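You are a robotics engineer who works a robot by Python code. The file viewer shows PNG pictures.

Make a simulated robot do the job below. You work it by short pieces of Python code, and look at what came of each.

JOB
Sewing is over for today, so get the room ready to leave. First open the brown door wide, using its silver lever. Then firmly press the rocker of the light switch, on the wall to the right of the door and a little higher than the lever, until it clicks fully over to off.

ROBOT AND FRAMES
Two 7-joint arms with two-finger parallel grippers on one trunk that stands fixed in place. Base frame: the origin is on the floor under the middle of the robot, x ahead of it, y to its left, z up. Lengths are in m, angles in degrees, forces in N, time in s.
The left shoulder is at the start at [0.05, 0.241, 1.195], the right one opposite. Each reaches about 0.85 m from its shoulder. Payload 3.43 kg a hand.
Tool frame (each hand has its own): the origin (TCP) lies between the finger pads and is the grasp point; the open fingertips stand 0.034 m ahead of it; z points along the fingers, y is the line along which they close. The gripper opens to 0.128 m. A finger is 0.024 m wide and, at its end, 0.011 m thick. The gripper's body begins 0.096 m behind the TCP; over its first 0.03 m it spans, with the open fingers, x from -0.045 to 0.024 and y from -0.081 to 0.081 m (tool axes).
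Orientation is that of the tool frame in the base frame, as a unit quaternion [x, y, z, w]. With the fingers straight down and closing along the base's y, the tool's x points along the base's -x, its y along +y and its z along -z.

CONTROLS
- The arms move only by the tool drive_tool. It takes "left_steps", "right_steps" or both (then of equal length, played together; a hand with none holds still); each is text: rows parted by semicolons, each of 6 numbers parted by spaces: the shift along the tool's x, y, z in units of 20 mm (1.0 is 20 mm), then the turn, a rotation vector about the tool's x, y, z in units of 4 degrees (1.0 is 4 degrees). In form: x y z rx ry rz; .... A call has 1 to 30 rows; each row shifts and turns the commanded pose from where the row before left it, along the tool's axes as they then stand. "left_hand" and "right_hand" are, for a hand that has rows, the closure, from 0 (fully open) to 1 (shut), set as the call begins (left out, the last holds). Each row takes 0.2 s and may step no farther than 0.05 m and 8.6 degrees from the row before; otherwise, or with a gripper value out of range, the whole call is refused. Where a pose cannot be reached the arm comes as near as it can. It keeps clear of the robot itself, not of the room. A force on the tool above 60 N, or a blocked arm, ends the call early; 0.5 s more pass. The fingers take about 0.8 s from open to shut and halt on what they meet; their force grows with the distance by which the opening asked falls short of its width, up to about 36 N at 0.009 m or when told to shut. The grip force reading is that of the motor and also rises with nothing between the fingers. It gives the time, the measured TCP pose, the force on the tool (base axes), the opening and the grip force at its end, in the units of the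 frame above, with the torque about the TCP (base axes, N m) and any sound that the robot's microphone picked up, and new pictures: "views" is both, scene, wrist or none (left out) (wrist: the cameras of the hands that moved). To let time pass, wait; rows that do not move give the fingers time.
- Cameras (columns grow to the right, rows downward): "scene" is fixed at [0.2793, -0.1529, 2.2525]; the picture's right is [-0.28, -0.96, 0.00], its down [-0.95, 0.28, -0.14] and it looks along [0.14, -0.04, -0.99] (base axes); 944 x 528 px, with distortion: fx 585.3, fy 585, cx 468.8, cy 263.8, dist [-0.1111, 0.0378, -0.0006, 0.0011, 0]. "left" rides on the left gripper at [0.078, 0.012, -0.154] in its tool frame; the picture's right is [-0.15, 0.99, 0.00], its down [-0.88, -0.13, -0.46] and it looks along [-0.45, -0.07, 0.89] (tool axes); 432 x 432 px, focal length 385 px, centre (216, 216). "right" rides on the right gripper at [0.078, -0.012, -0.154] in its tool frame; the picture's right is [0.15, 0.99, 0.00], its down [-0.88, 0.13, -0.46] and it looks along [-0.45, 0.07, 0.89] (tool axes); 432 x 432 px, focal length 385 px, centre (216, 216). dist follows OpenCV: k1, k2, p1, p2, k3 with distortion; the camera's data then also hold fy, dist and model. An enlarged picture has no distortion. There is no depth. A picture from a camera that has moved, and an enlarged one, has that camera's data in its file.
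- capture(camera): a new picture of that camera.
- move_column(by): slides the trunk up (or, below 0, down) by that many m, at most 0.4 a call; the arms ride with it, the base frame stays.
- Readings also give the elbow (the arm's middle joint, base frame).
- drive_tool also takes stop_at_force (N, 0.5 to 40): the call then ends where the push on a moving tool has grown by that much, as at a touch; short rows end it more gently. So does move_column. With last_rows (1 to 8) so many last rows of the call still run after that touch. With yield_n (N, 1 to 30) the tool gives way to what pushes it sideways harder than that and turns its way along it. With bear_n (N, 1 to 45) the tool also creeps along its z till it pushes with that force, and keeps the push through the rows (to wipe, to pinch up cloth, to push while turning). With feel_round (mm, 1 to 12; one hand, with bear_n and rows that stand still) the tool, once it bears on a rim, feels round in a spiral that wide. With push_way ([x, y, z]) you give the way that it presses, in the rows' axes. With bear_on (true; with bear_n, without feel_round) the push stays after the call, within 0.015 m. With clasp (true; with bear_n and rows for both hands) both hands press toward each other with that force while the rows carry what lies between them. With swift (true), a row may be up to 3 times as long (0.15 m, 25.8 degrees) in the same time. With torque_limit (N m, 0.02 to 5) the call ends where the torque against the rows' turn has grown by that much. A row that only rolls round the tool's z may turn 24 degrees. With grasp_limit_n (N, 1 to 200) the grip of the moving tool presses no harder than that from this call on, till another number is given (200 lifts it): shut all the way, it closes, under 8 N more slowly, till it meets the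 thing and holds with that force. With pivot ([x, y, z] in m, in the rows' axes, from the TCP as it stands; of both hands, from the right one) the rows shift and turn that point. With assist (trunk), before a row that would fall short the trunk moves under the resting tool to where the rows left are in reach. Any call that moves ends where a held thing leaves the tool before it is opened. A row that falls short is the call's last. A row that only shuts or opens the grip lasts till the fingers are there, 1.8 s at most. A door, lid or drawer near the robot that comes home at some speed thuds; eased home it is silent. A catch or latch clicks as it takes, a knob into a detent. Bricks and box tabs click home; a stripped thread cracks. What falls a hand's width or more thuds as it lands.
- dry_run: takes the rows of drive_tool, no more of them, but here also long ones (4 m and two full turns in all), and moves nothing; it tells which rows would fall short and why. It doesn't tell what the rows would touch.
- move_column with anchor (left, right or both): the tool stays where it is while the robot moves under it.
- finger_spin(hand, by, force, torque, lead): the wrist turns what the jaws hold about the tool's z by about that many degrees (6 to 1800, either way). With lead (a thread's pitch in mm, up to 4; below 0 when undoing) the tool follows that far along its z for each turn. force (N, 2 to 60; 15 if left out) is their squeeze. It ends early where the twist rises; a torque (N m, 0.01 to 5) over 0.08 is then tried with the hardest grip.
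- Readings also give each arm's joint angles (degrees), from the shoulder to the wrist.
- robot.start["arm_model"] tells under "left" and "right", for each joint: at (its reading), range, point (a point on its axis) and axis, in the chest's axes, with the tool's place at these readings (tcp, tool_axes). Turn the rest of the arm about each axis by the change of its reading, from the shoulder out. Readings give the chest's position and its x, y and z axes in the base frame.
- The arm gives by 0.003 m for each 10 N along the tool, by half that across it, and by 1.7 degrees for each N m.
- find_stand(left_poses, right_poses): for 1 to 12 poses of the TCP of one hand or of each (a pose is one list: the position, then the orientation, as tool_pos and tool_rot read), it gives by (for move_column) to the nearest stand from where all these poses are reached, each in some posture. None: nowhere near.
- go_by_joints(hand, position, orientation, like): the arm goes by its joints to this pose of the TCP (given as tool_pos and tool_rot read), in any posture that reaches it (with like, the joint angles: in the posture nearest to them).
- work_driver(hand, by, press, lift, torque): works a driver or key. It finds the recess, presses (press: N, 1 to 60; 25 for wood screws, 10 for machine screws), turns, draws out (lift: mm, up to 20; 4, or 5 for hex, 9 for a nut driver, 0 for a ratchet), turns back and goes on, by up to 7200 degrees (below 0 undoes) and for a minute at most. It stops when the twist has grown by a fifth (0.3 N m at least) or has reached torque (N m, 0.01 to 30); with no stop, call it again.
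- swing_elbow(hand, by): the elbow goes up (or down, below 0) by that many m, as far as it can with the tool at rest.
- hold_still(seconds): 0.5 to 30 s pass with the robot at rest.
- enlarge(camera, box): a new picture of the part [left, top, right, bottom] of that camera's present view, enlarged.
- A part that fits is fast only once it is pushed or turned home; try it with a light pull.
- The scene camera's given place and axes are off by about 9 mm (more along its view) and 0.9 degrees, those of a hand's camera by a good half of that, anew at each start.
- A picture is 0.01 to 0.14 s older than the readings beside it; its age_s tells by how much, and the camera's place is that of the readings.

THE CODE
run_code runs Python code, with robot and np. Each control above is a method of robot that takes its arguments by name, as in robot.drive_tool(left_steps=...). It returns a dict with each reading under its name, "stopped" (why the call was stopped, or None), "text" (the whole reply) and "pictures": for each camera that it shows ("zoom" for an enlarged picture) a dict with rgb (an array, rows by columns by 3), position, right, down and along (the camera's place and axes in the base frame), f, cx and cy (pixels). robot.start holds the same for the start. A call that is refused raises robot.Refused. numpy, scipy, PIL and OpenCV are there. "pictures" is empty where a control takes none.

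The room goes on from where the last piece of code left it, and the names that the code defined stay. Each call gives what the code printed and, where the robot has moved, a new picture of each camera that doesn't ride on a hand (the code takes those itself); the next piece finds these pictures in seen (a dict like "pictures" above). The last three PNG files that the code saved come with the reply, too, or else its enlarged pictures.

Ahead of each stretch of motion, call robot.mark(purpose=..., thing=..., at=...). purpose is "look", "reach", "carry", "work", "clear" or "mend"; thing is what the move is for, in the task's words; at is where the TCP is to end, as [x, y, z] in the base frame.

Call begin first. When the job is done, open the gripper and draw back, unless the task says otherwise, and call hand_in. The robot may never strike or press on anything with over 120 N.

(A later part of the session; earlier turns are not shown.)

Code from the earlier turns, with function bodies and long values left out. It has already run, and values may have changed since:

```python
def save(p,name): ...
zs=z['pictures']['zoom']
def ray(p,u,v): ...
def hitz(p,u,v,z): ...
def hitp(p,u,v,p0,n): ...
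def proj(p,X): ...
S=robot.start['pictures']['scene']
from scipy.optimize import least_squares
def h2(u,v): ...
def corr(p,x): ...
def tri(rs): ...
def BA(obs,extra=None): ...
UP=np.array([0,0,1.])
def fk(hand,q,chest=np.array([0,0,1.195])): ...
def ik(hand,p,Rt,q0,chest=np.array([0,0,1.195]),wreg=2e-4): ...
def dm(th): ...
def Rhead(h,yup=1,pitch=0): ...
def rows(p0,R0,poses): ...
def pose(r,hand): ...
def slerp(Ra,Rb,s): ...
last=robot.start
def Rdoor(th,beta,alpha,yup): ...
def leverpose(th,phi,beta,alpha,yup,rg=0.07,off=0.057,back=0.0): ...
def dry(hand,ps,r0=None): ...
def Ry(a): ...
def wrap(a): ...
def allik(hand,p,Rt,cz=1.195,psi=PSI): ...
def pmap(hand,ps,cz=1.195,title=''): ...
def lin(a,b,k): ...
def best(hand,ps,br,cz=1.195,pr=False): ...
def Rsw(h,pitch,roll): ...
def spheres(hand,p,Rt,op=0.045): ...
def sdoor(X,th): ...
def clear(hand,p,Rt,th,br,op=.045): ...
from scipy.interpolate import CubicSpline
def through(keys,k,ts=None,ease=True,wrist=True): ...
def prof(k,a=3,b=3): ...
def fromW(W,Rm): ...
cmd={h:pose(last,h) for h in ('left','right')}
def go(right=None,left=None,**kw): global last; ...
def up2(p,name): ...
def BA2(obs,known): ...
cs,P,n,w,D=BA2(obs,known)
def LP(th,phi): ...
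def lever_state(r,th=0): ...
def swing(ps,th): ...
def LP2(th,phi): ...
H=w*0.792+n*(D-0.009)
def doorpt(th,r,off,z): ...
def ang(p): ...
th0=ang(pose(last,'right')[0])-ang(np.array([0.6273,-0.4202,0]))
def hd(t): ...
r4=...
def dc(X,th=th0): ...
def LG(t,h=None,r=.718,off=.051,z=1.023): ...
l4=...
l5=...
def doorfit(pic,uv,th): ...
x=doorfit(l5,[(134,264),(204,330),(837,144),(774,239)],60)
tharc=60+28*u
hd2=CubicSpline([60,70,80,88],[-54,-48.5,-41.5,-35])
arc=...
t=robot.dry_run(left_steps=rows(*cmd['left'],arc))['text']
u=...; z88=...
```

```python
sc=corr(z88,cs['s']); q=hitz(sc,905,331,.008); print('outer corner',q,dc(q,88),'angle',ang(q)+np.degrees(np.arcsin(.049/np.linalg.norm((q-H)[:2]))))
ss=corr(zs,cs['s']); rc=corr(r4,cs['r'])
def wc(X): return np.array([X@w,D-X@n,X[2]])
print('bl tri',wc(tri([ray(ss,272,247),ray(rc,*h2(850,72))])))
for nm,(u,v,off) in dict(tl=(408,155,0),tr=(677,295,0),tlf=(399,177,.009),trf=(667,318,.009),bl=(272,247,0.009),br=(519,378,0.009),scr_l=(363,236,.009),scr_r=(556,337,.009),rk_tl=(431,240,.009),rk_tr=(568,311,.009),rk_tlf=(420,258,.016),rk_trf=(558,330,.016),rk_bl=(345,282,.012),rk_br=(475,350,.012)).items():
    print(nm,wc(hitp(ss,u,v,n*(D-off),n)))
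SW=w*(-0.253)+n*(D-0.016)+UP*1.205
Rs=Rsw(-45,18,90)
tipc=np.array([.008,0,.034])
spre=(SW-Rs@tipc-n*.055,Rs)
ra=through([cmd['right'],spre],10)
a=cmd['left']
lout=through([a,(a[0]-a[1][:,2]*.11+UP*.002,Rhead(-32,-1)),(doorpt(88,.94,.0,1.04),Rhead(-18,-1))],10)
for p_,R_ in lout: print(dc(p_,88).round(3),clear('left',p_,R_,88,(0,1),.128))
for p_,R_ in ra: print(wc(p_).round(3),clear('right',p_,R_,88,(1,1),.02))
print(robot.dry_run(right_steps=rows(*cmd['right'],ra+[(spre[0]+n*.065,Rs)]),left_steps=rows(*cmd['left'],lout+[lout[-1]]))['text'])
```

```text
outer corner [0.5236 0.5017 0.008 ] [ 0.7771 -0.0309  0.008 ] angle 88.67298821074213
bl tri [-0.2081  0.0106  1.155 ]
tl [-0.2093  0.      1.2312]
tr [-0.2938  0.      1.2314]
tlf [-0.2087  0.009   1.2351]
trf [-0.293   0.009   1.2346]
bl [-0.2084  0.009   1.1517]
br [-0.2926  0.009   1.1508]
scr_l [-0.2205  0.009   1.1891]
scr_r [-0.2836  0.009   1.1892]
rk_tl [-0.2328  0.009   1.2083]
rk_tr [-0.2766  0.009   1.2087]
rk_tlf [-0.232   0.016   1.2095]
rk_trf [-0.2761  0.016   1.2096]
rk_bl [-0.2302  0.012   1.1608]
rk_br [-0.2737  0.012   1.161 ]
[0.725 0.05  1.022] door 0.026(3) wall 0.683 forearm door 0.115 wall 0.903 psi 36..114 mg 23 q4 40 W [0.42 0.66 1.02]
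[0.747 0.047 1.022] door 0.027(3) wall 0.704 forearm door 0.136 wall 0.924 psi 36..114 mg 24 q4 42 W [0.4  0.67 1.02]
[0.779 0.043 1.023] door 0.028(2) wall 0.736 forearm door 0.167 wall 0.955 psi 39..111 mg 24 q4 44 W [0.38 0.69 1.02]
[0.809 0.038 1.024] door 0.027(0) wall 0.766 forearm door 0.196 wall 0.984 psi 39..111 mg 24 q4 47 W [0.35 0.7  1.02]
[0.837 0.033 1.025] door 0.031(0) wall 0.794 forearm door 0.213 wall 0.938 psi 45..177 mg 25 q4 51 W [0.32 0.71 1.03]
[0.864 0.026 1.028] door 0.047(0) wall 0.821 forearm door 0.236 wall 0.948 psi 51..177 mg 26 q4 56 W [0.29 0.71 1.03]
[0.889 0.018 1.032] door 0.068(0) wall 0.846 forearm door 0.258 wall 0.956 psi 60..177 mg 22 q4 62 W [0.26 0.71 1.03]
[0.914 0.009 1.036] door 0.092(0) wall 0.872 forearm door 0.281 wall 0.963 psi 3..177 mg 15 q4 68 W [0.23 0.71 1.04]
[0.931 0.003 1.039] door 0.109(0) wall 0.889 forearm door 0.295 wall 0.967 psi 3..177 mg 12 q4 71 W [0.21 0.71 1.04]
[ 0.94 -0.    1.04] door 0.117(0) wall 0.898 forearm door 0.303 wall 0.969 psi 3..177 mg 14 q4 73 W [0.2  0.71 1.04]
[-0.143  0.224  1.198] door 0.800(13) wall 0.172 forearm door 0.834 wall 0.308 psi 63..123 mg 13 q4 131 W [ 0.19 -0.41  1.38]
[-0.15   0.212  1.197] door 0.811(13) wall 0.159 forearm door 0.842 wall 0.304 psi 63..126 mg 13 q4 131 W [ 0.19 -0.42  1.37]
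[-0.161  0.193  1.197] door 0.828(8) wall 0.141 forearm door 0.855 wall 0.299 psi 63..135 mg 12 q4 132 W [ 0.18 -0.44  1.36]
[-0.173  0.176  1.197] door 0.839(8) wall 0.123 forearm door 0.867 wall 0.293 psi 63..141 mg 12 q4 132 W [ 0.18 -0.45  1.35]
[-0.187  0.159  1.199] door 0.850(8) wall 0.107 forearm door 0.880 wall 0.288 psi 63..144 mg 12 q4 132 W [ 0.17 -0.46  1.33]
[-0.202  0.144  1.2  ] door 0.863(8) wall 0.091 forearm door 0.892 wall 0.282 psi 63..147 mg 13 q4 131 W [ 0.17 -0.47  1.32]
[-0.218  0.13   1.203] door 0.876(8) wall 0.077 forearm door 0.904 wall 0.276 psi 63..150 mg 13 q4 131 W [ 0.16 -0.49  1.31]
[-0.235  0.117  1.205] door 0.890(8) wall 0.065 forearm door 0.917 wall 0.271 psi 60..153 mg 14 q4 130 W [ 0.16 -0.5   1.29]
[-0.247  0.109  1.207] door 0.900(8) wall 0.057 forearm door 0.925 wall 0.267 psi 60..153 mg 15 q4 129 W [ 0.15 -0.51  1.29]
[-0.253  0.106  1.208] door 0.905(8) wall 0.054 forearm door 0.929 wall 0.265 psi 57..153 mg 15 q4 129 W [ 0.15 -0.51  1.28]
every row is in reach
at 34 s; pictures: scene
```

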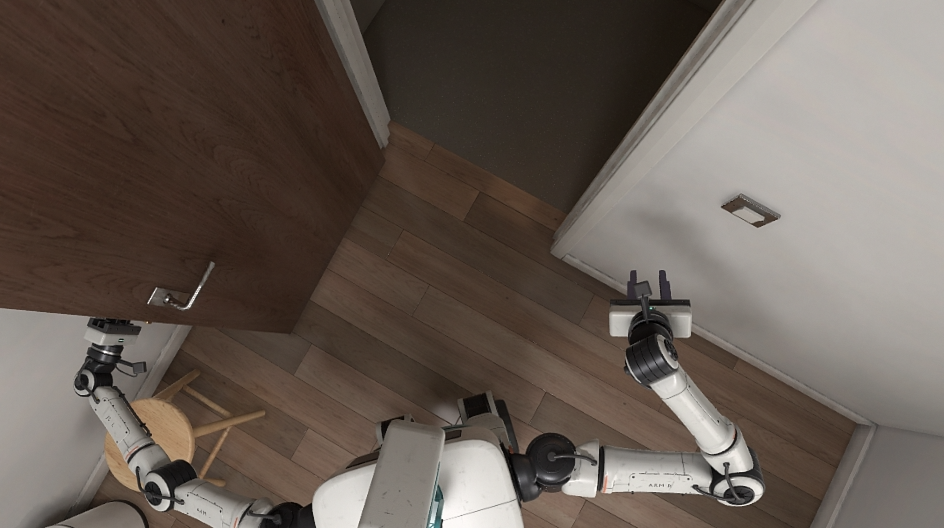

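```python
robot.mark(purpose='clear',thing='silver lever of the brown door',at=[float(v) for v in lout[-1][0]])
r=go(left=[cmd['left']],left_hand=0.45)
cmd['right']=pose(r,'right')
SW=w*(-0.251)+n*(D-0.015)+UP*1.205
spre=(SW-Rs@tipc-n*.045,Rs); ra=through([cmd['right'],spre],10)
if r['left_gripper_width']>0.045:
    robot.mark(purpose='reach',thing='rocker of the light switch',at=[float(v) for v in SW-Rs@tipc])
    r=go(right=ra,left=lout,right_hand=1.0,views='wrist'); r5=r['pictures']['right']; up2(r5,'r.png')
    z=robot.enlarge(camera='scene',box=[680,175,810,275]); zs2=z['pictures']['zoom']; save(zs2,'z1.png')
    z=robot.enlarge(camera='right',box=[115,0,335,220]); r5z=z['pictures']['zoom']; up2(r5z,'z2.png')
```

```text
t: 35.9
left_tool_pos: [0.6224, 0.5172, 1.0204]
left_tool_rot: [-0.329, 0.628, -0.625, 0.327]
left_force: [-1.5, 0.0, 0.1]
left_mean force: [0.04, 0.11, -0.91]
left_wrist_torque: [0.01, 0.0, -0.02]
left_gripper_width: 0.07
left_gripper_force: 0.1
left_joint angles: [41.0, 58.4, -32.0, 41.1, -21.0, 62.7, 170.0]
left_elbow: [0.1749, 0.4985, 1.0781]
right_tool_pos: [0.3071, -0.502, 1.2031]
right_tool_rot: [0.94, -0.106, 0.272, 0.175]
right_force: [-0.3, 0.5, 0.5]
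right_mean force: [-0.08, 0.05, 0.04]
right_wrist_torque: [-0.01, -0.02, -0.01]
right_gripper_width: 0.0406
right_gripper_force: 0.0
right_joint angles: [67.7, 112.7, -27.4, 129.6, -89.0, 97.4, 32.5]
right_elbow: [-0.0444, -0.5315, 1.2544]
left joints allow a turn about the tool's z of: [350.0, 0.0]
trunk travel left (down, up): [-0.367, 0.034]
chest position: [0.0004, -0.0007, 1.1957]
chest axes: [[1.0, 0.0, 0.0002], [0.0, 1.0, 0.0], [-0.0002, 0.0, 1.0]]
left err [-0.0029 -0.0016 -0.002 ] [0.14 0.26 0.27]
right err [ 0.0042 -0.0006  0.0041] [0.   0.32 0.06]
t: 38.5
left_tool_pos: [0.4228, 0.6364, 1.0408]
left_tool_rot: [-0.415, 0.573, -0.57, 0.416]
left_force: [0.1, -0.3, -0.8]
left_wrist_torque: [-0.01, -0.02, -0.02]
left_gripper_width: 0.07
left_gripper_force: 0.2
left_joint angles: [-17.3, 107.1, -51.3, 72.9, 72.8, 77.6, 127.2]
left_elbow: [0.085, 0.5424, 1.2646]
right_tool_pos: [0.318, -0.678, 1.2067]
right_tool_rot: [0.749, -0.309, 0.542, 0.224]
right_force: [-0.4, 0.7, 0.3]
right_wrist_torque: [-0.03, -0.01, -0.02]
right_gripper_width: 0.0001
right_gripper_force: 23.5
right_joint angles: [86.7, 129.5, -70.5, 126.5, -133.5, 52.6, 57.8]
right_elbow: [-0.1304, -0.4925, 1.212]
left joints allow a turn about the tool's z of: [300.0, -40.0]
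right joints allow a turn about the tool's z of: [150.0, -280.0]
trunk travel left (down, up): [-0.367, 0.034]
chest position: [0.0008, -0.0005, 1.1953]
chest axes: [[1.0, 0.0, -0.0002], [0.0, 1.0, -0.0002], [0.0002, 0.0002, 1.0]]
left err [-0.0028  0.001   0.0008] [0.24 0.08 0.04]
right err [-0.0022 -0.0022 -0.0012] [0.12 0.17 0.14]
at 39 s; pictures: scene, r.png, z1.png, z2.png
```

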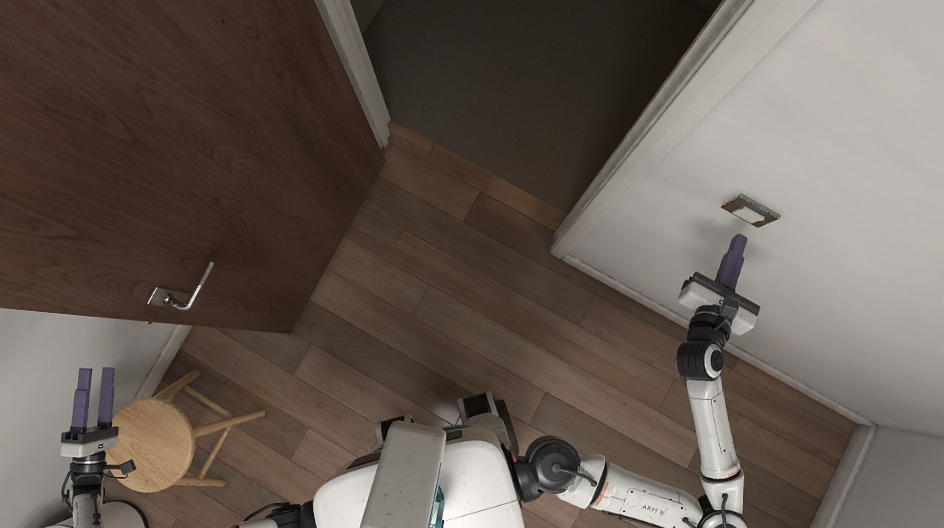

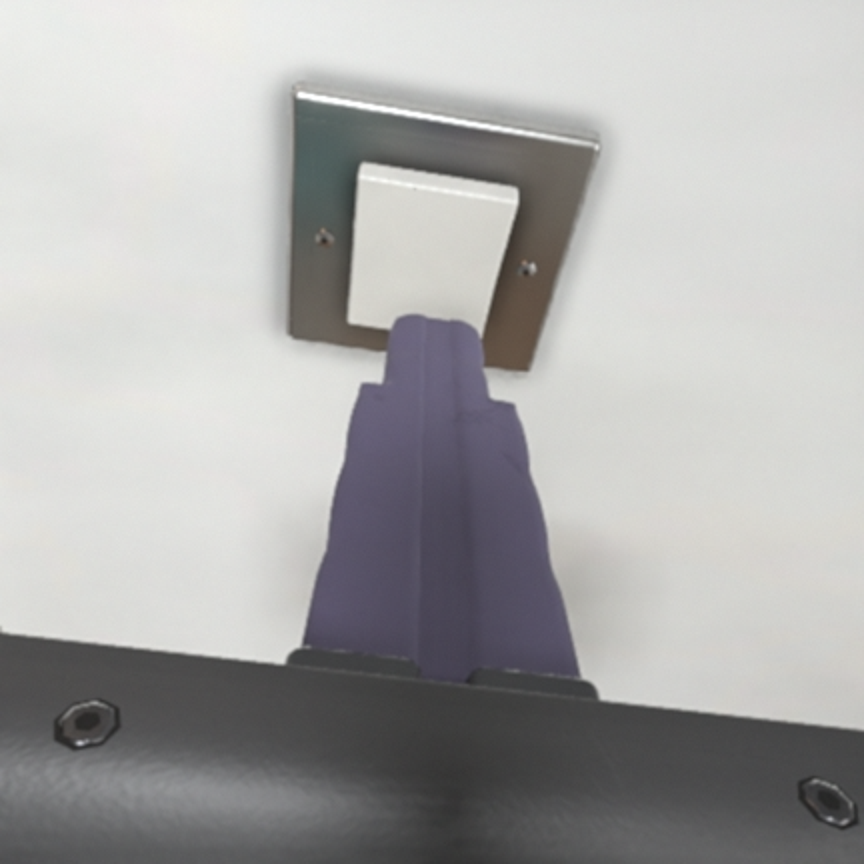

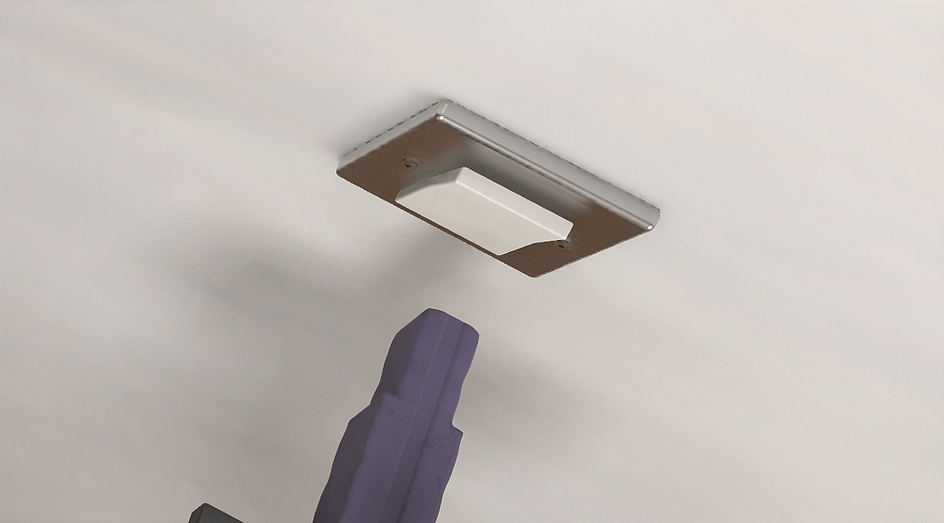

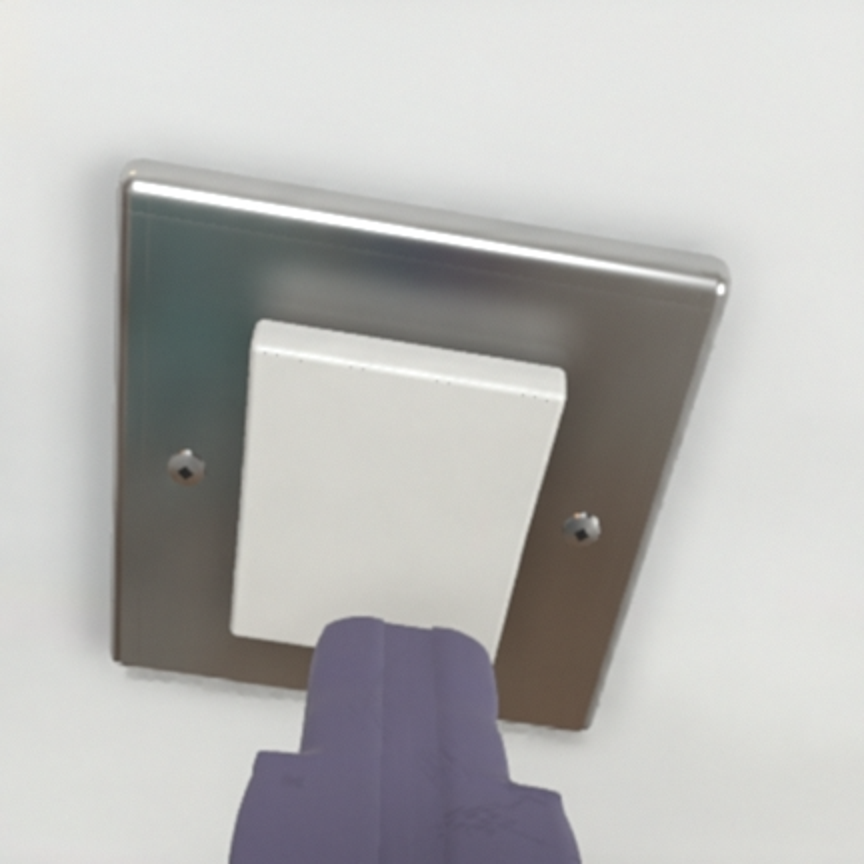

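```python
ss=corr(zs2,cs['s']); rc=corr(r5z,cs['r'])
Q={}
for k,a,b in (('tlf',(439,118),(130,186)),('trf',(651,228),(722,290)),('bl',(336,173),(114,661)),('br',(534,278),(588,730)),('scl',(409,164),(185,470)),('scr',(562,244),(582,532)),
   ('rk_tl',(455,180),(253,349)),('rk_tr',(566,239),(565,399)),('rk_bl',(395,201),(231,633)),('rk_tlb',(464,167),(258,320)),('finger',(455,317),(408,624))):
    X=tri([ray(ss,*a),ray(rc,*h2(*b))]); Q[k]=X; print(k,wc(X),(proj(rc,X)*2+.5-b).round(1))
pt,Rt=pose(last,'right'); print('tip top edge',wc(pt+Rt@np.array([.012,0,.034])),'bottom',wc(pt+Rt@np.array([-.012,0,.034])))
```

```text
tlf [-0.2093  0.0093  1.2353] [-1.5  0.6]
trf [-0.2921  0.0088  1.2344] [ 0.3 -0.1]
bl [-0.2082  0.0097  1.1529] [-1.3  0.8]
br [-0.2919  0.0103  1.1535] [-1.8  0.3]
scl [-0.2191  0.0114  1.1941] [-0.6  0.3]
scr [-0.2814  0.0112  1.1938] [-1.2  0.2]
rk_tl [-0.2285  0.0204  1.2205] [-1.3  0.5]
rk_tr [-0.2724  0.0209  1.2208] [-0.5  0.1]
rk_bl [-0.2285  0.0148  1.1668] [-0.3  0.2]
rk_tlb [-0.2286  0.0154  1.2223] [-0.4  0.1]
finger [-0.2538  0.0612  1.2084] [-0.6  0.2]
tip top edge [-0.254   0.0588  1.2075] bottom [-0.254   0.0663  1.1847]
at 39 s; pictures: none, as the robot has not moved
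```

```python
edge=np.array([.012,0,.034]); err=pt-cmd['right'][0]
def tipat(off,z=1.213,ww=-.2505): return (w*ww+n*(D-off)+UP*z-Rt@edge-err,Rs)
robot.mark(purpose='reach',thing='rocker of the light switch',at=[float(v) for v in tipat(.02)[0]])
r=go(right=[tipat(.051,1.2095,-.2528),tipat(.040,1.212,-.2512),tipat(.031),tipat(.027)])
print(wc(pose(r,'right')[0]+pose(r,'right')[1]@edge))
robot.mark(purpose='work',thing='rocker of the light switch',at=[float(v) for v in tipat(.015)[0]])
r=go(right=[tipat(o) for o in np.arange(.0245,.0075,-.002)],stop_at_force=14,views='wrist'); up2(r['pictures']['right'],'r.png')
print(wc(pose(r,'right')[0]+pose(r,'right')[1]@edge),np.array(r['right_force'])@n)
z=robot.enlarge(camera='scene',box=[700,170,800,250]); save(z['pictures']['zoom'],'z1.png')
```

```text
t: 39.7
left_tool_pos: [0.4225, 0.6361, 1.0413]
left_tool_rot: [-0.415, 0.573, -0.57, 0.416]
left_force: [0.2, -0.2, -0.3]
left_wrist_torque: [-0.01, 0.0, 0.02]
left_gripper_width: 0.07
left_gripper_force: 0.0
left_joint angles: [-17.3, 107.1, -51.4, 72.9, 72.8, 77.7, 127.3]
left_elbow: [0.085, 0.5424, 1.2646]
right_tool_pos: [0.3442, -0.6965, 1.2119]
right_tool_rot: [0.748, -0.309, 0.542, 0.225]
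right_force: [0.9, -0.5, -0.1]
right_wrist_torque: [0.02, 0.0, 0.0]
right_gripper_width: 0.0001
right_gripper_force: 23.5
right_joint angles: [85.2, 123.9, -69.5, 120.2, -133.8, 52.4, 56.7]
right_elbow: [-0.1062, -0.5085, 1.2154]
right joints allow a turn about the tool's z of: [150.0, -290.0]
trunk travel left (down, up): [-0.367, 0.034]
chest position: [0.0006, -0.0007, 1.1953]
chest axes: [[1.0, 0.0, 0.0], [0.0, 1.0, 0.0], [0.0, 0.0, 1.0]]
left err [-0.0031  0.0007  0.0013] [0.24 0.08 0.04]
right err [-0.001  -0.0006 -0.0015] [0.01 0.14 0.04]
[-0.2486  0.0272  1.2127]
t: 41.8
left_tool_pos: [0.4225, 0.6365, 1.0402]
left_tool_rot: [-0.417, 0.572, -0.571, 0.415]
left_force: [0.5, -0.3, -0.6]
left_wrist_torque: [-0.01, 0.02, 0.01]
left_gripper_width: 0.07
left_gripper_force: 0.1
left_joint angles: [-17.2, 107.1, -51.4, 72.9, 72.8, 77.7, 127.3]
left_elbow: [0.085, 0.5424, 1.2646]
right_tool_pos: [0.3537, -0.7069, 1.2123]
right_tool_rot: [0.749, -0.309, 0.541, 0.224]
right_force: [-7.5, 9.0, -2.4]
right_wrist_torque: [0.02, 0.06, 0.02]
right_gripper_width: 0.0001
right_gripper_force: 23.8
right_joint angles: [84.5, 121.5, -69.5, 117.0, -134.0, 51.8, 56.1]
right_elbow: [-0.0924, -0.5157, 1.2175]
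right joints allow a turn about the tool's z of: [140.0, -290.0]
trunk travel left (down, up): [-0.367, 0.034]
chest position: [-0.001, 0.001, 1.1953]
chest axes: [[1.0, 0.0, 0.0011], [0.0, 1.0, -0.001], [-0.0011, 0.001, 1.0]]
heard: click
left err [-0.0031  0.0011  0.0002] [-0.03  0.18  0.1 ]
right err [-0.0046  0.002  -0.0011] [0.16 0.25 0.11]
[-0.2492  0.0131  1.213 ] -11.667916227269064
at 42 s; pictures: scene, r.png, z1.png
```

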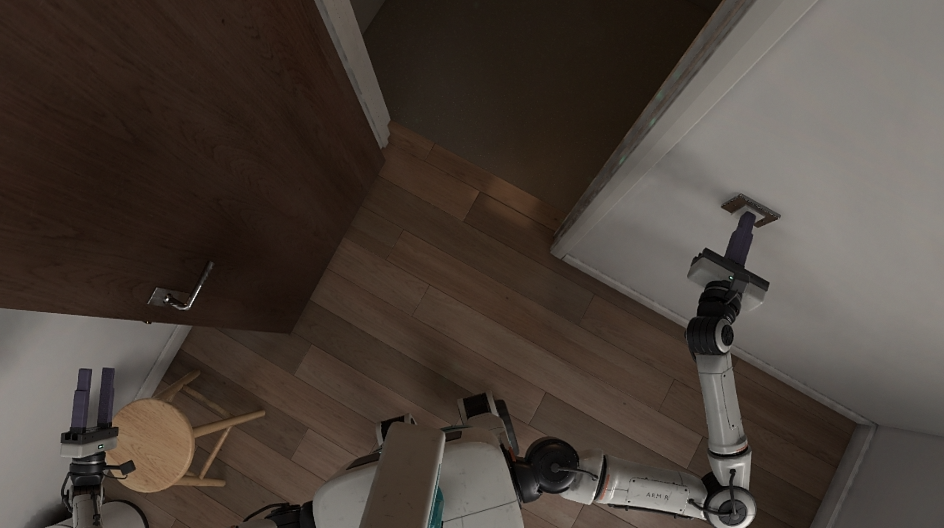

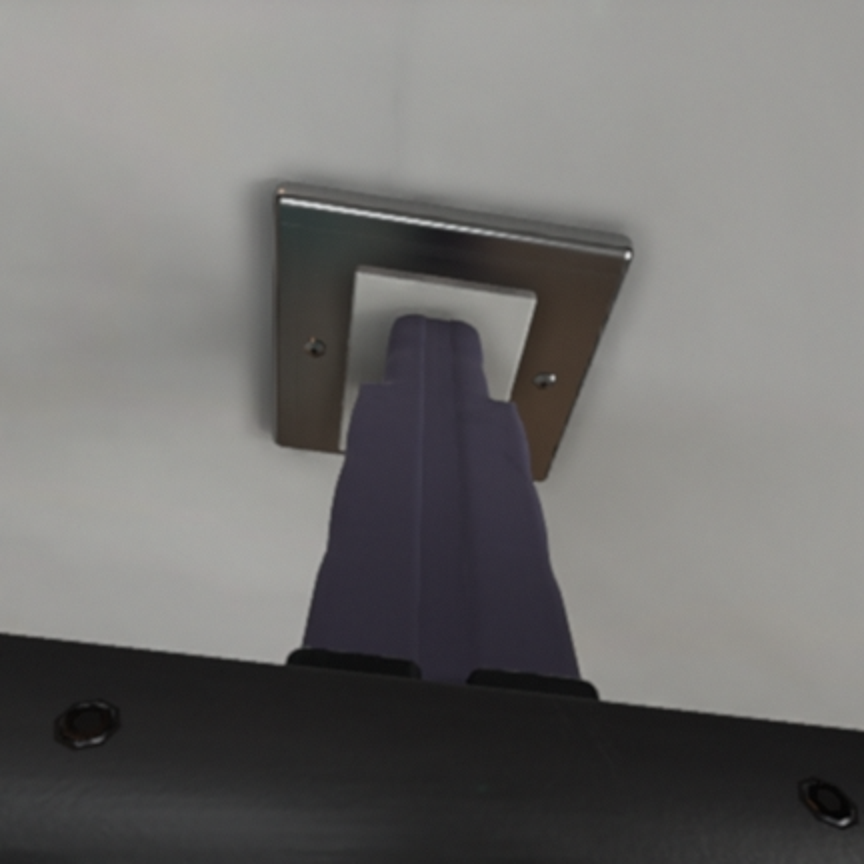

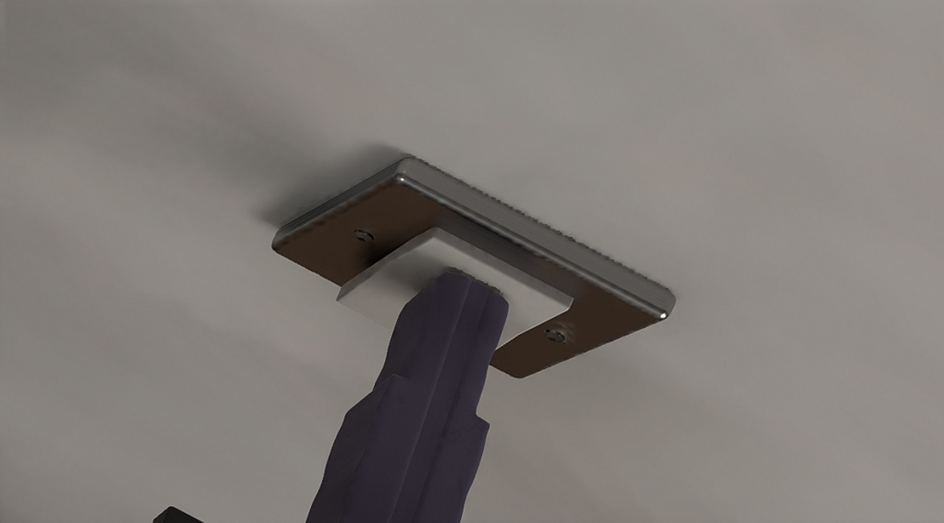

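```python
b1=[tipat(.020),tipat(.040)]
fin=fromW((.18,-.44,1.36),Rsw(-43,42,80))
b2=through([b1[-1],fin],7)
print(wc(fin[0]),robot.dry_run(right_steps=rows(*cmd['right'],b1+b2))['text'])
robot.mark(purpose='clear',thing='rocker of the light switch',at=[float(v) for v in fin[0]])
r=go(right=b1)
r=go(right=b2,right_hand=0.0)
z=robot.enlarge(camera='scene',box=[700,170,800,250]); save(z['pictures']['zoom'],'z1.png')
u,v=proj(S,np.array([0.6228,0.5178,1.0205])); z=robot.enlarge(camera='scene',box=[int(u-90),int(v-50),int(u+150),int(v+110)]); save(z['pictures']['zoom'],'z2.png')
```

```text
[-0.1773  0.1855  1.2021] every row is in reach
t: 42.7
left_tool_pos: [0.4244, 0.6359, 1.0408]
left_tool_rot: [-0.415, 0.574, -0.57, 0.416]
left_force: [-0.4, -0.6, -0.2]
left_wrist_torque: [0.04, 0.01, 0.0]
left_gripper_width: 0.07
left_gripper_force: 0.1
left_joint angles: [-17.2, 107.1, -51.4, 72.9, 72.8, 77.7, 127.3]
left_elbow: [0.0856, 0.5436, 1.2615]
right_tool_pos: [0.334, -0.6881, 1.2111]
right_tool_rot: [0.748, -0.31, 0.542, 0.226]
right_force: [0.8, 0.2, 0.2]
right_wrist_torque: [0.01, -0.01, 0.01]
right_gripper_width: 0.0001
right_gripper_force: 24.0
right_joint angles: [85.5, 125.9, -69.6, 122.9, -134.0, 52.9, 57.7]
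right_elbow: [-0.1162, -0.5027, 1.214]
right joints allow a turn about the tool's z of: [150.0, -290.0]
trunk travel left (down, up): [-0.367, 0.034]
chest position: [0.0009, 0.0004, 1.1952]
chest axes: [[1.0, 0.0, -0.0001], [0.0, 1.0, 0.0002], [0.0001, -0.0002, 1.0]]
left err [-0.0012  0.0005  0.0008] [ 0.31  0.12 -0.01]
right err [-0.002  -0.0014 -0.0023] [-0.01  0.15 -0.11]
t: 44.6
left_tool_pos: [0.4243, 0.636, 1.0408]
left_tool_rot: [-0.415, 0.574, -0.57, 0.416]
left_force: [0.0, 0.1, 0.1]
left_wrist_torque: [0.01, 0.0, 0.01]
left_gripper_width: 0.07
left_gripper_force: 0.1
left_joint angles: [-17.3, 107.0, -51.4, 72.9, 72.8, 77.7, 127.2]
left_elbow: [0.0831, 0.5416, 1.2621]
right_tool_pos: [0.3073, -0.5598, 1.2003]
right_tool_rot: [0.877, -0.26, 0.362, 0.181]
right_force: [-0.4, 0.9, -0.5]
right_wrist_torque: [0.01, 0.04, 0.0]
right_gripper_width: 0.1274
right_gripper_force: 0.0
right_joint angles: [76.6, 120.6, -43.2, 131.2, -101.3, 85.0, 46.1]
right_elbow: [-0.0909, -0.5156, 1.2419]
right joints allow a turn about the tool's z of: [130.0, -220.0]
trunk travel left (down, up): [-0.367, 0.034]
chest position: [0.0007, 0.0005, 1.1955]
chest axes: [[1.0, 0.0, 0.0001], [0.0, 1.0, 0.0001], [-0.0001, -0.0001, 1.0]]
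left err [-0.0013  0.0006  0.0008] [ 0.31  0.12 -0.01]
right err [-0.001  -0.0002 -0.0018] [ 0.15  0.22 -0.04]
at 45 s; pictures: scene, z1.png, z2.png
```

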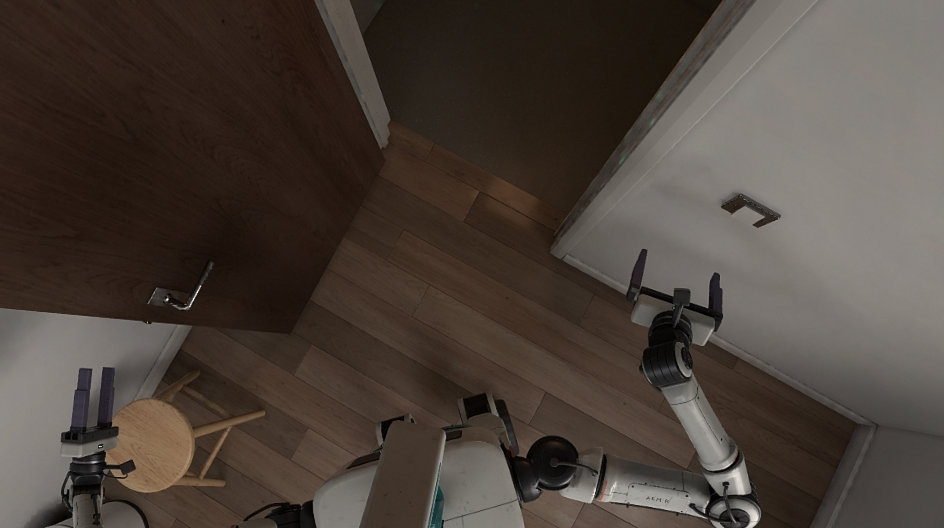

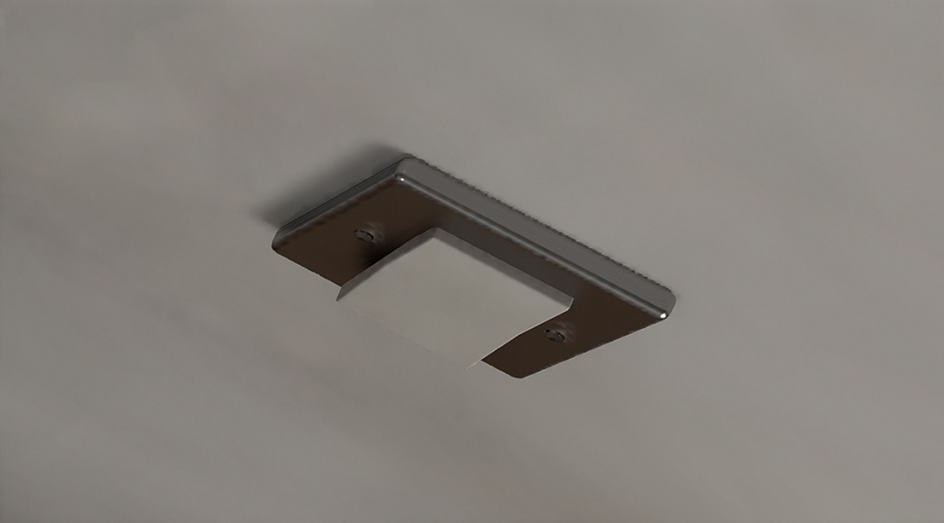

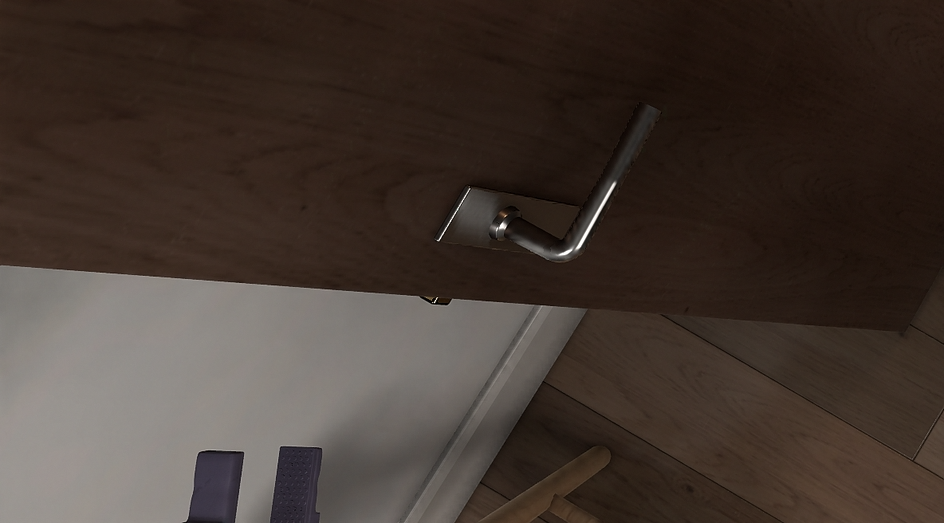

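Request:
hand_in()

```text
Handed in.
```

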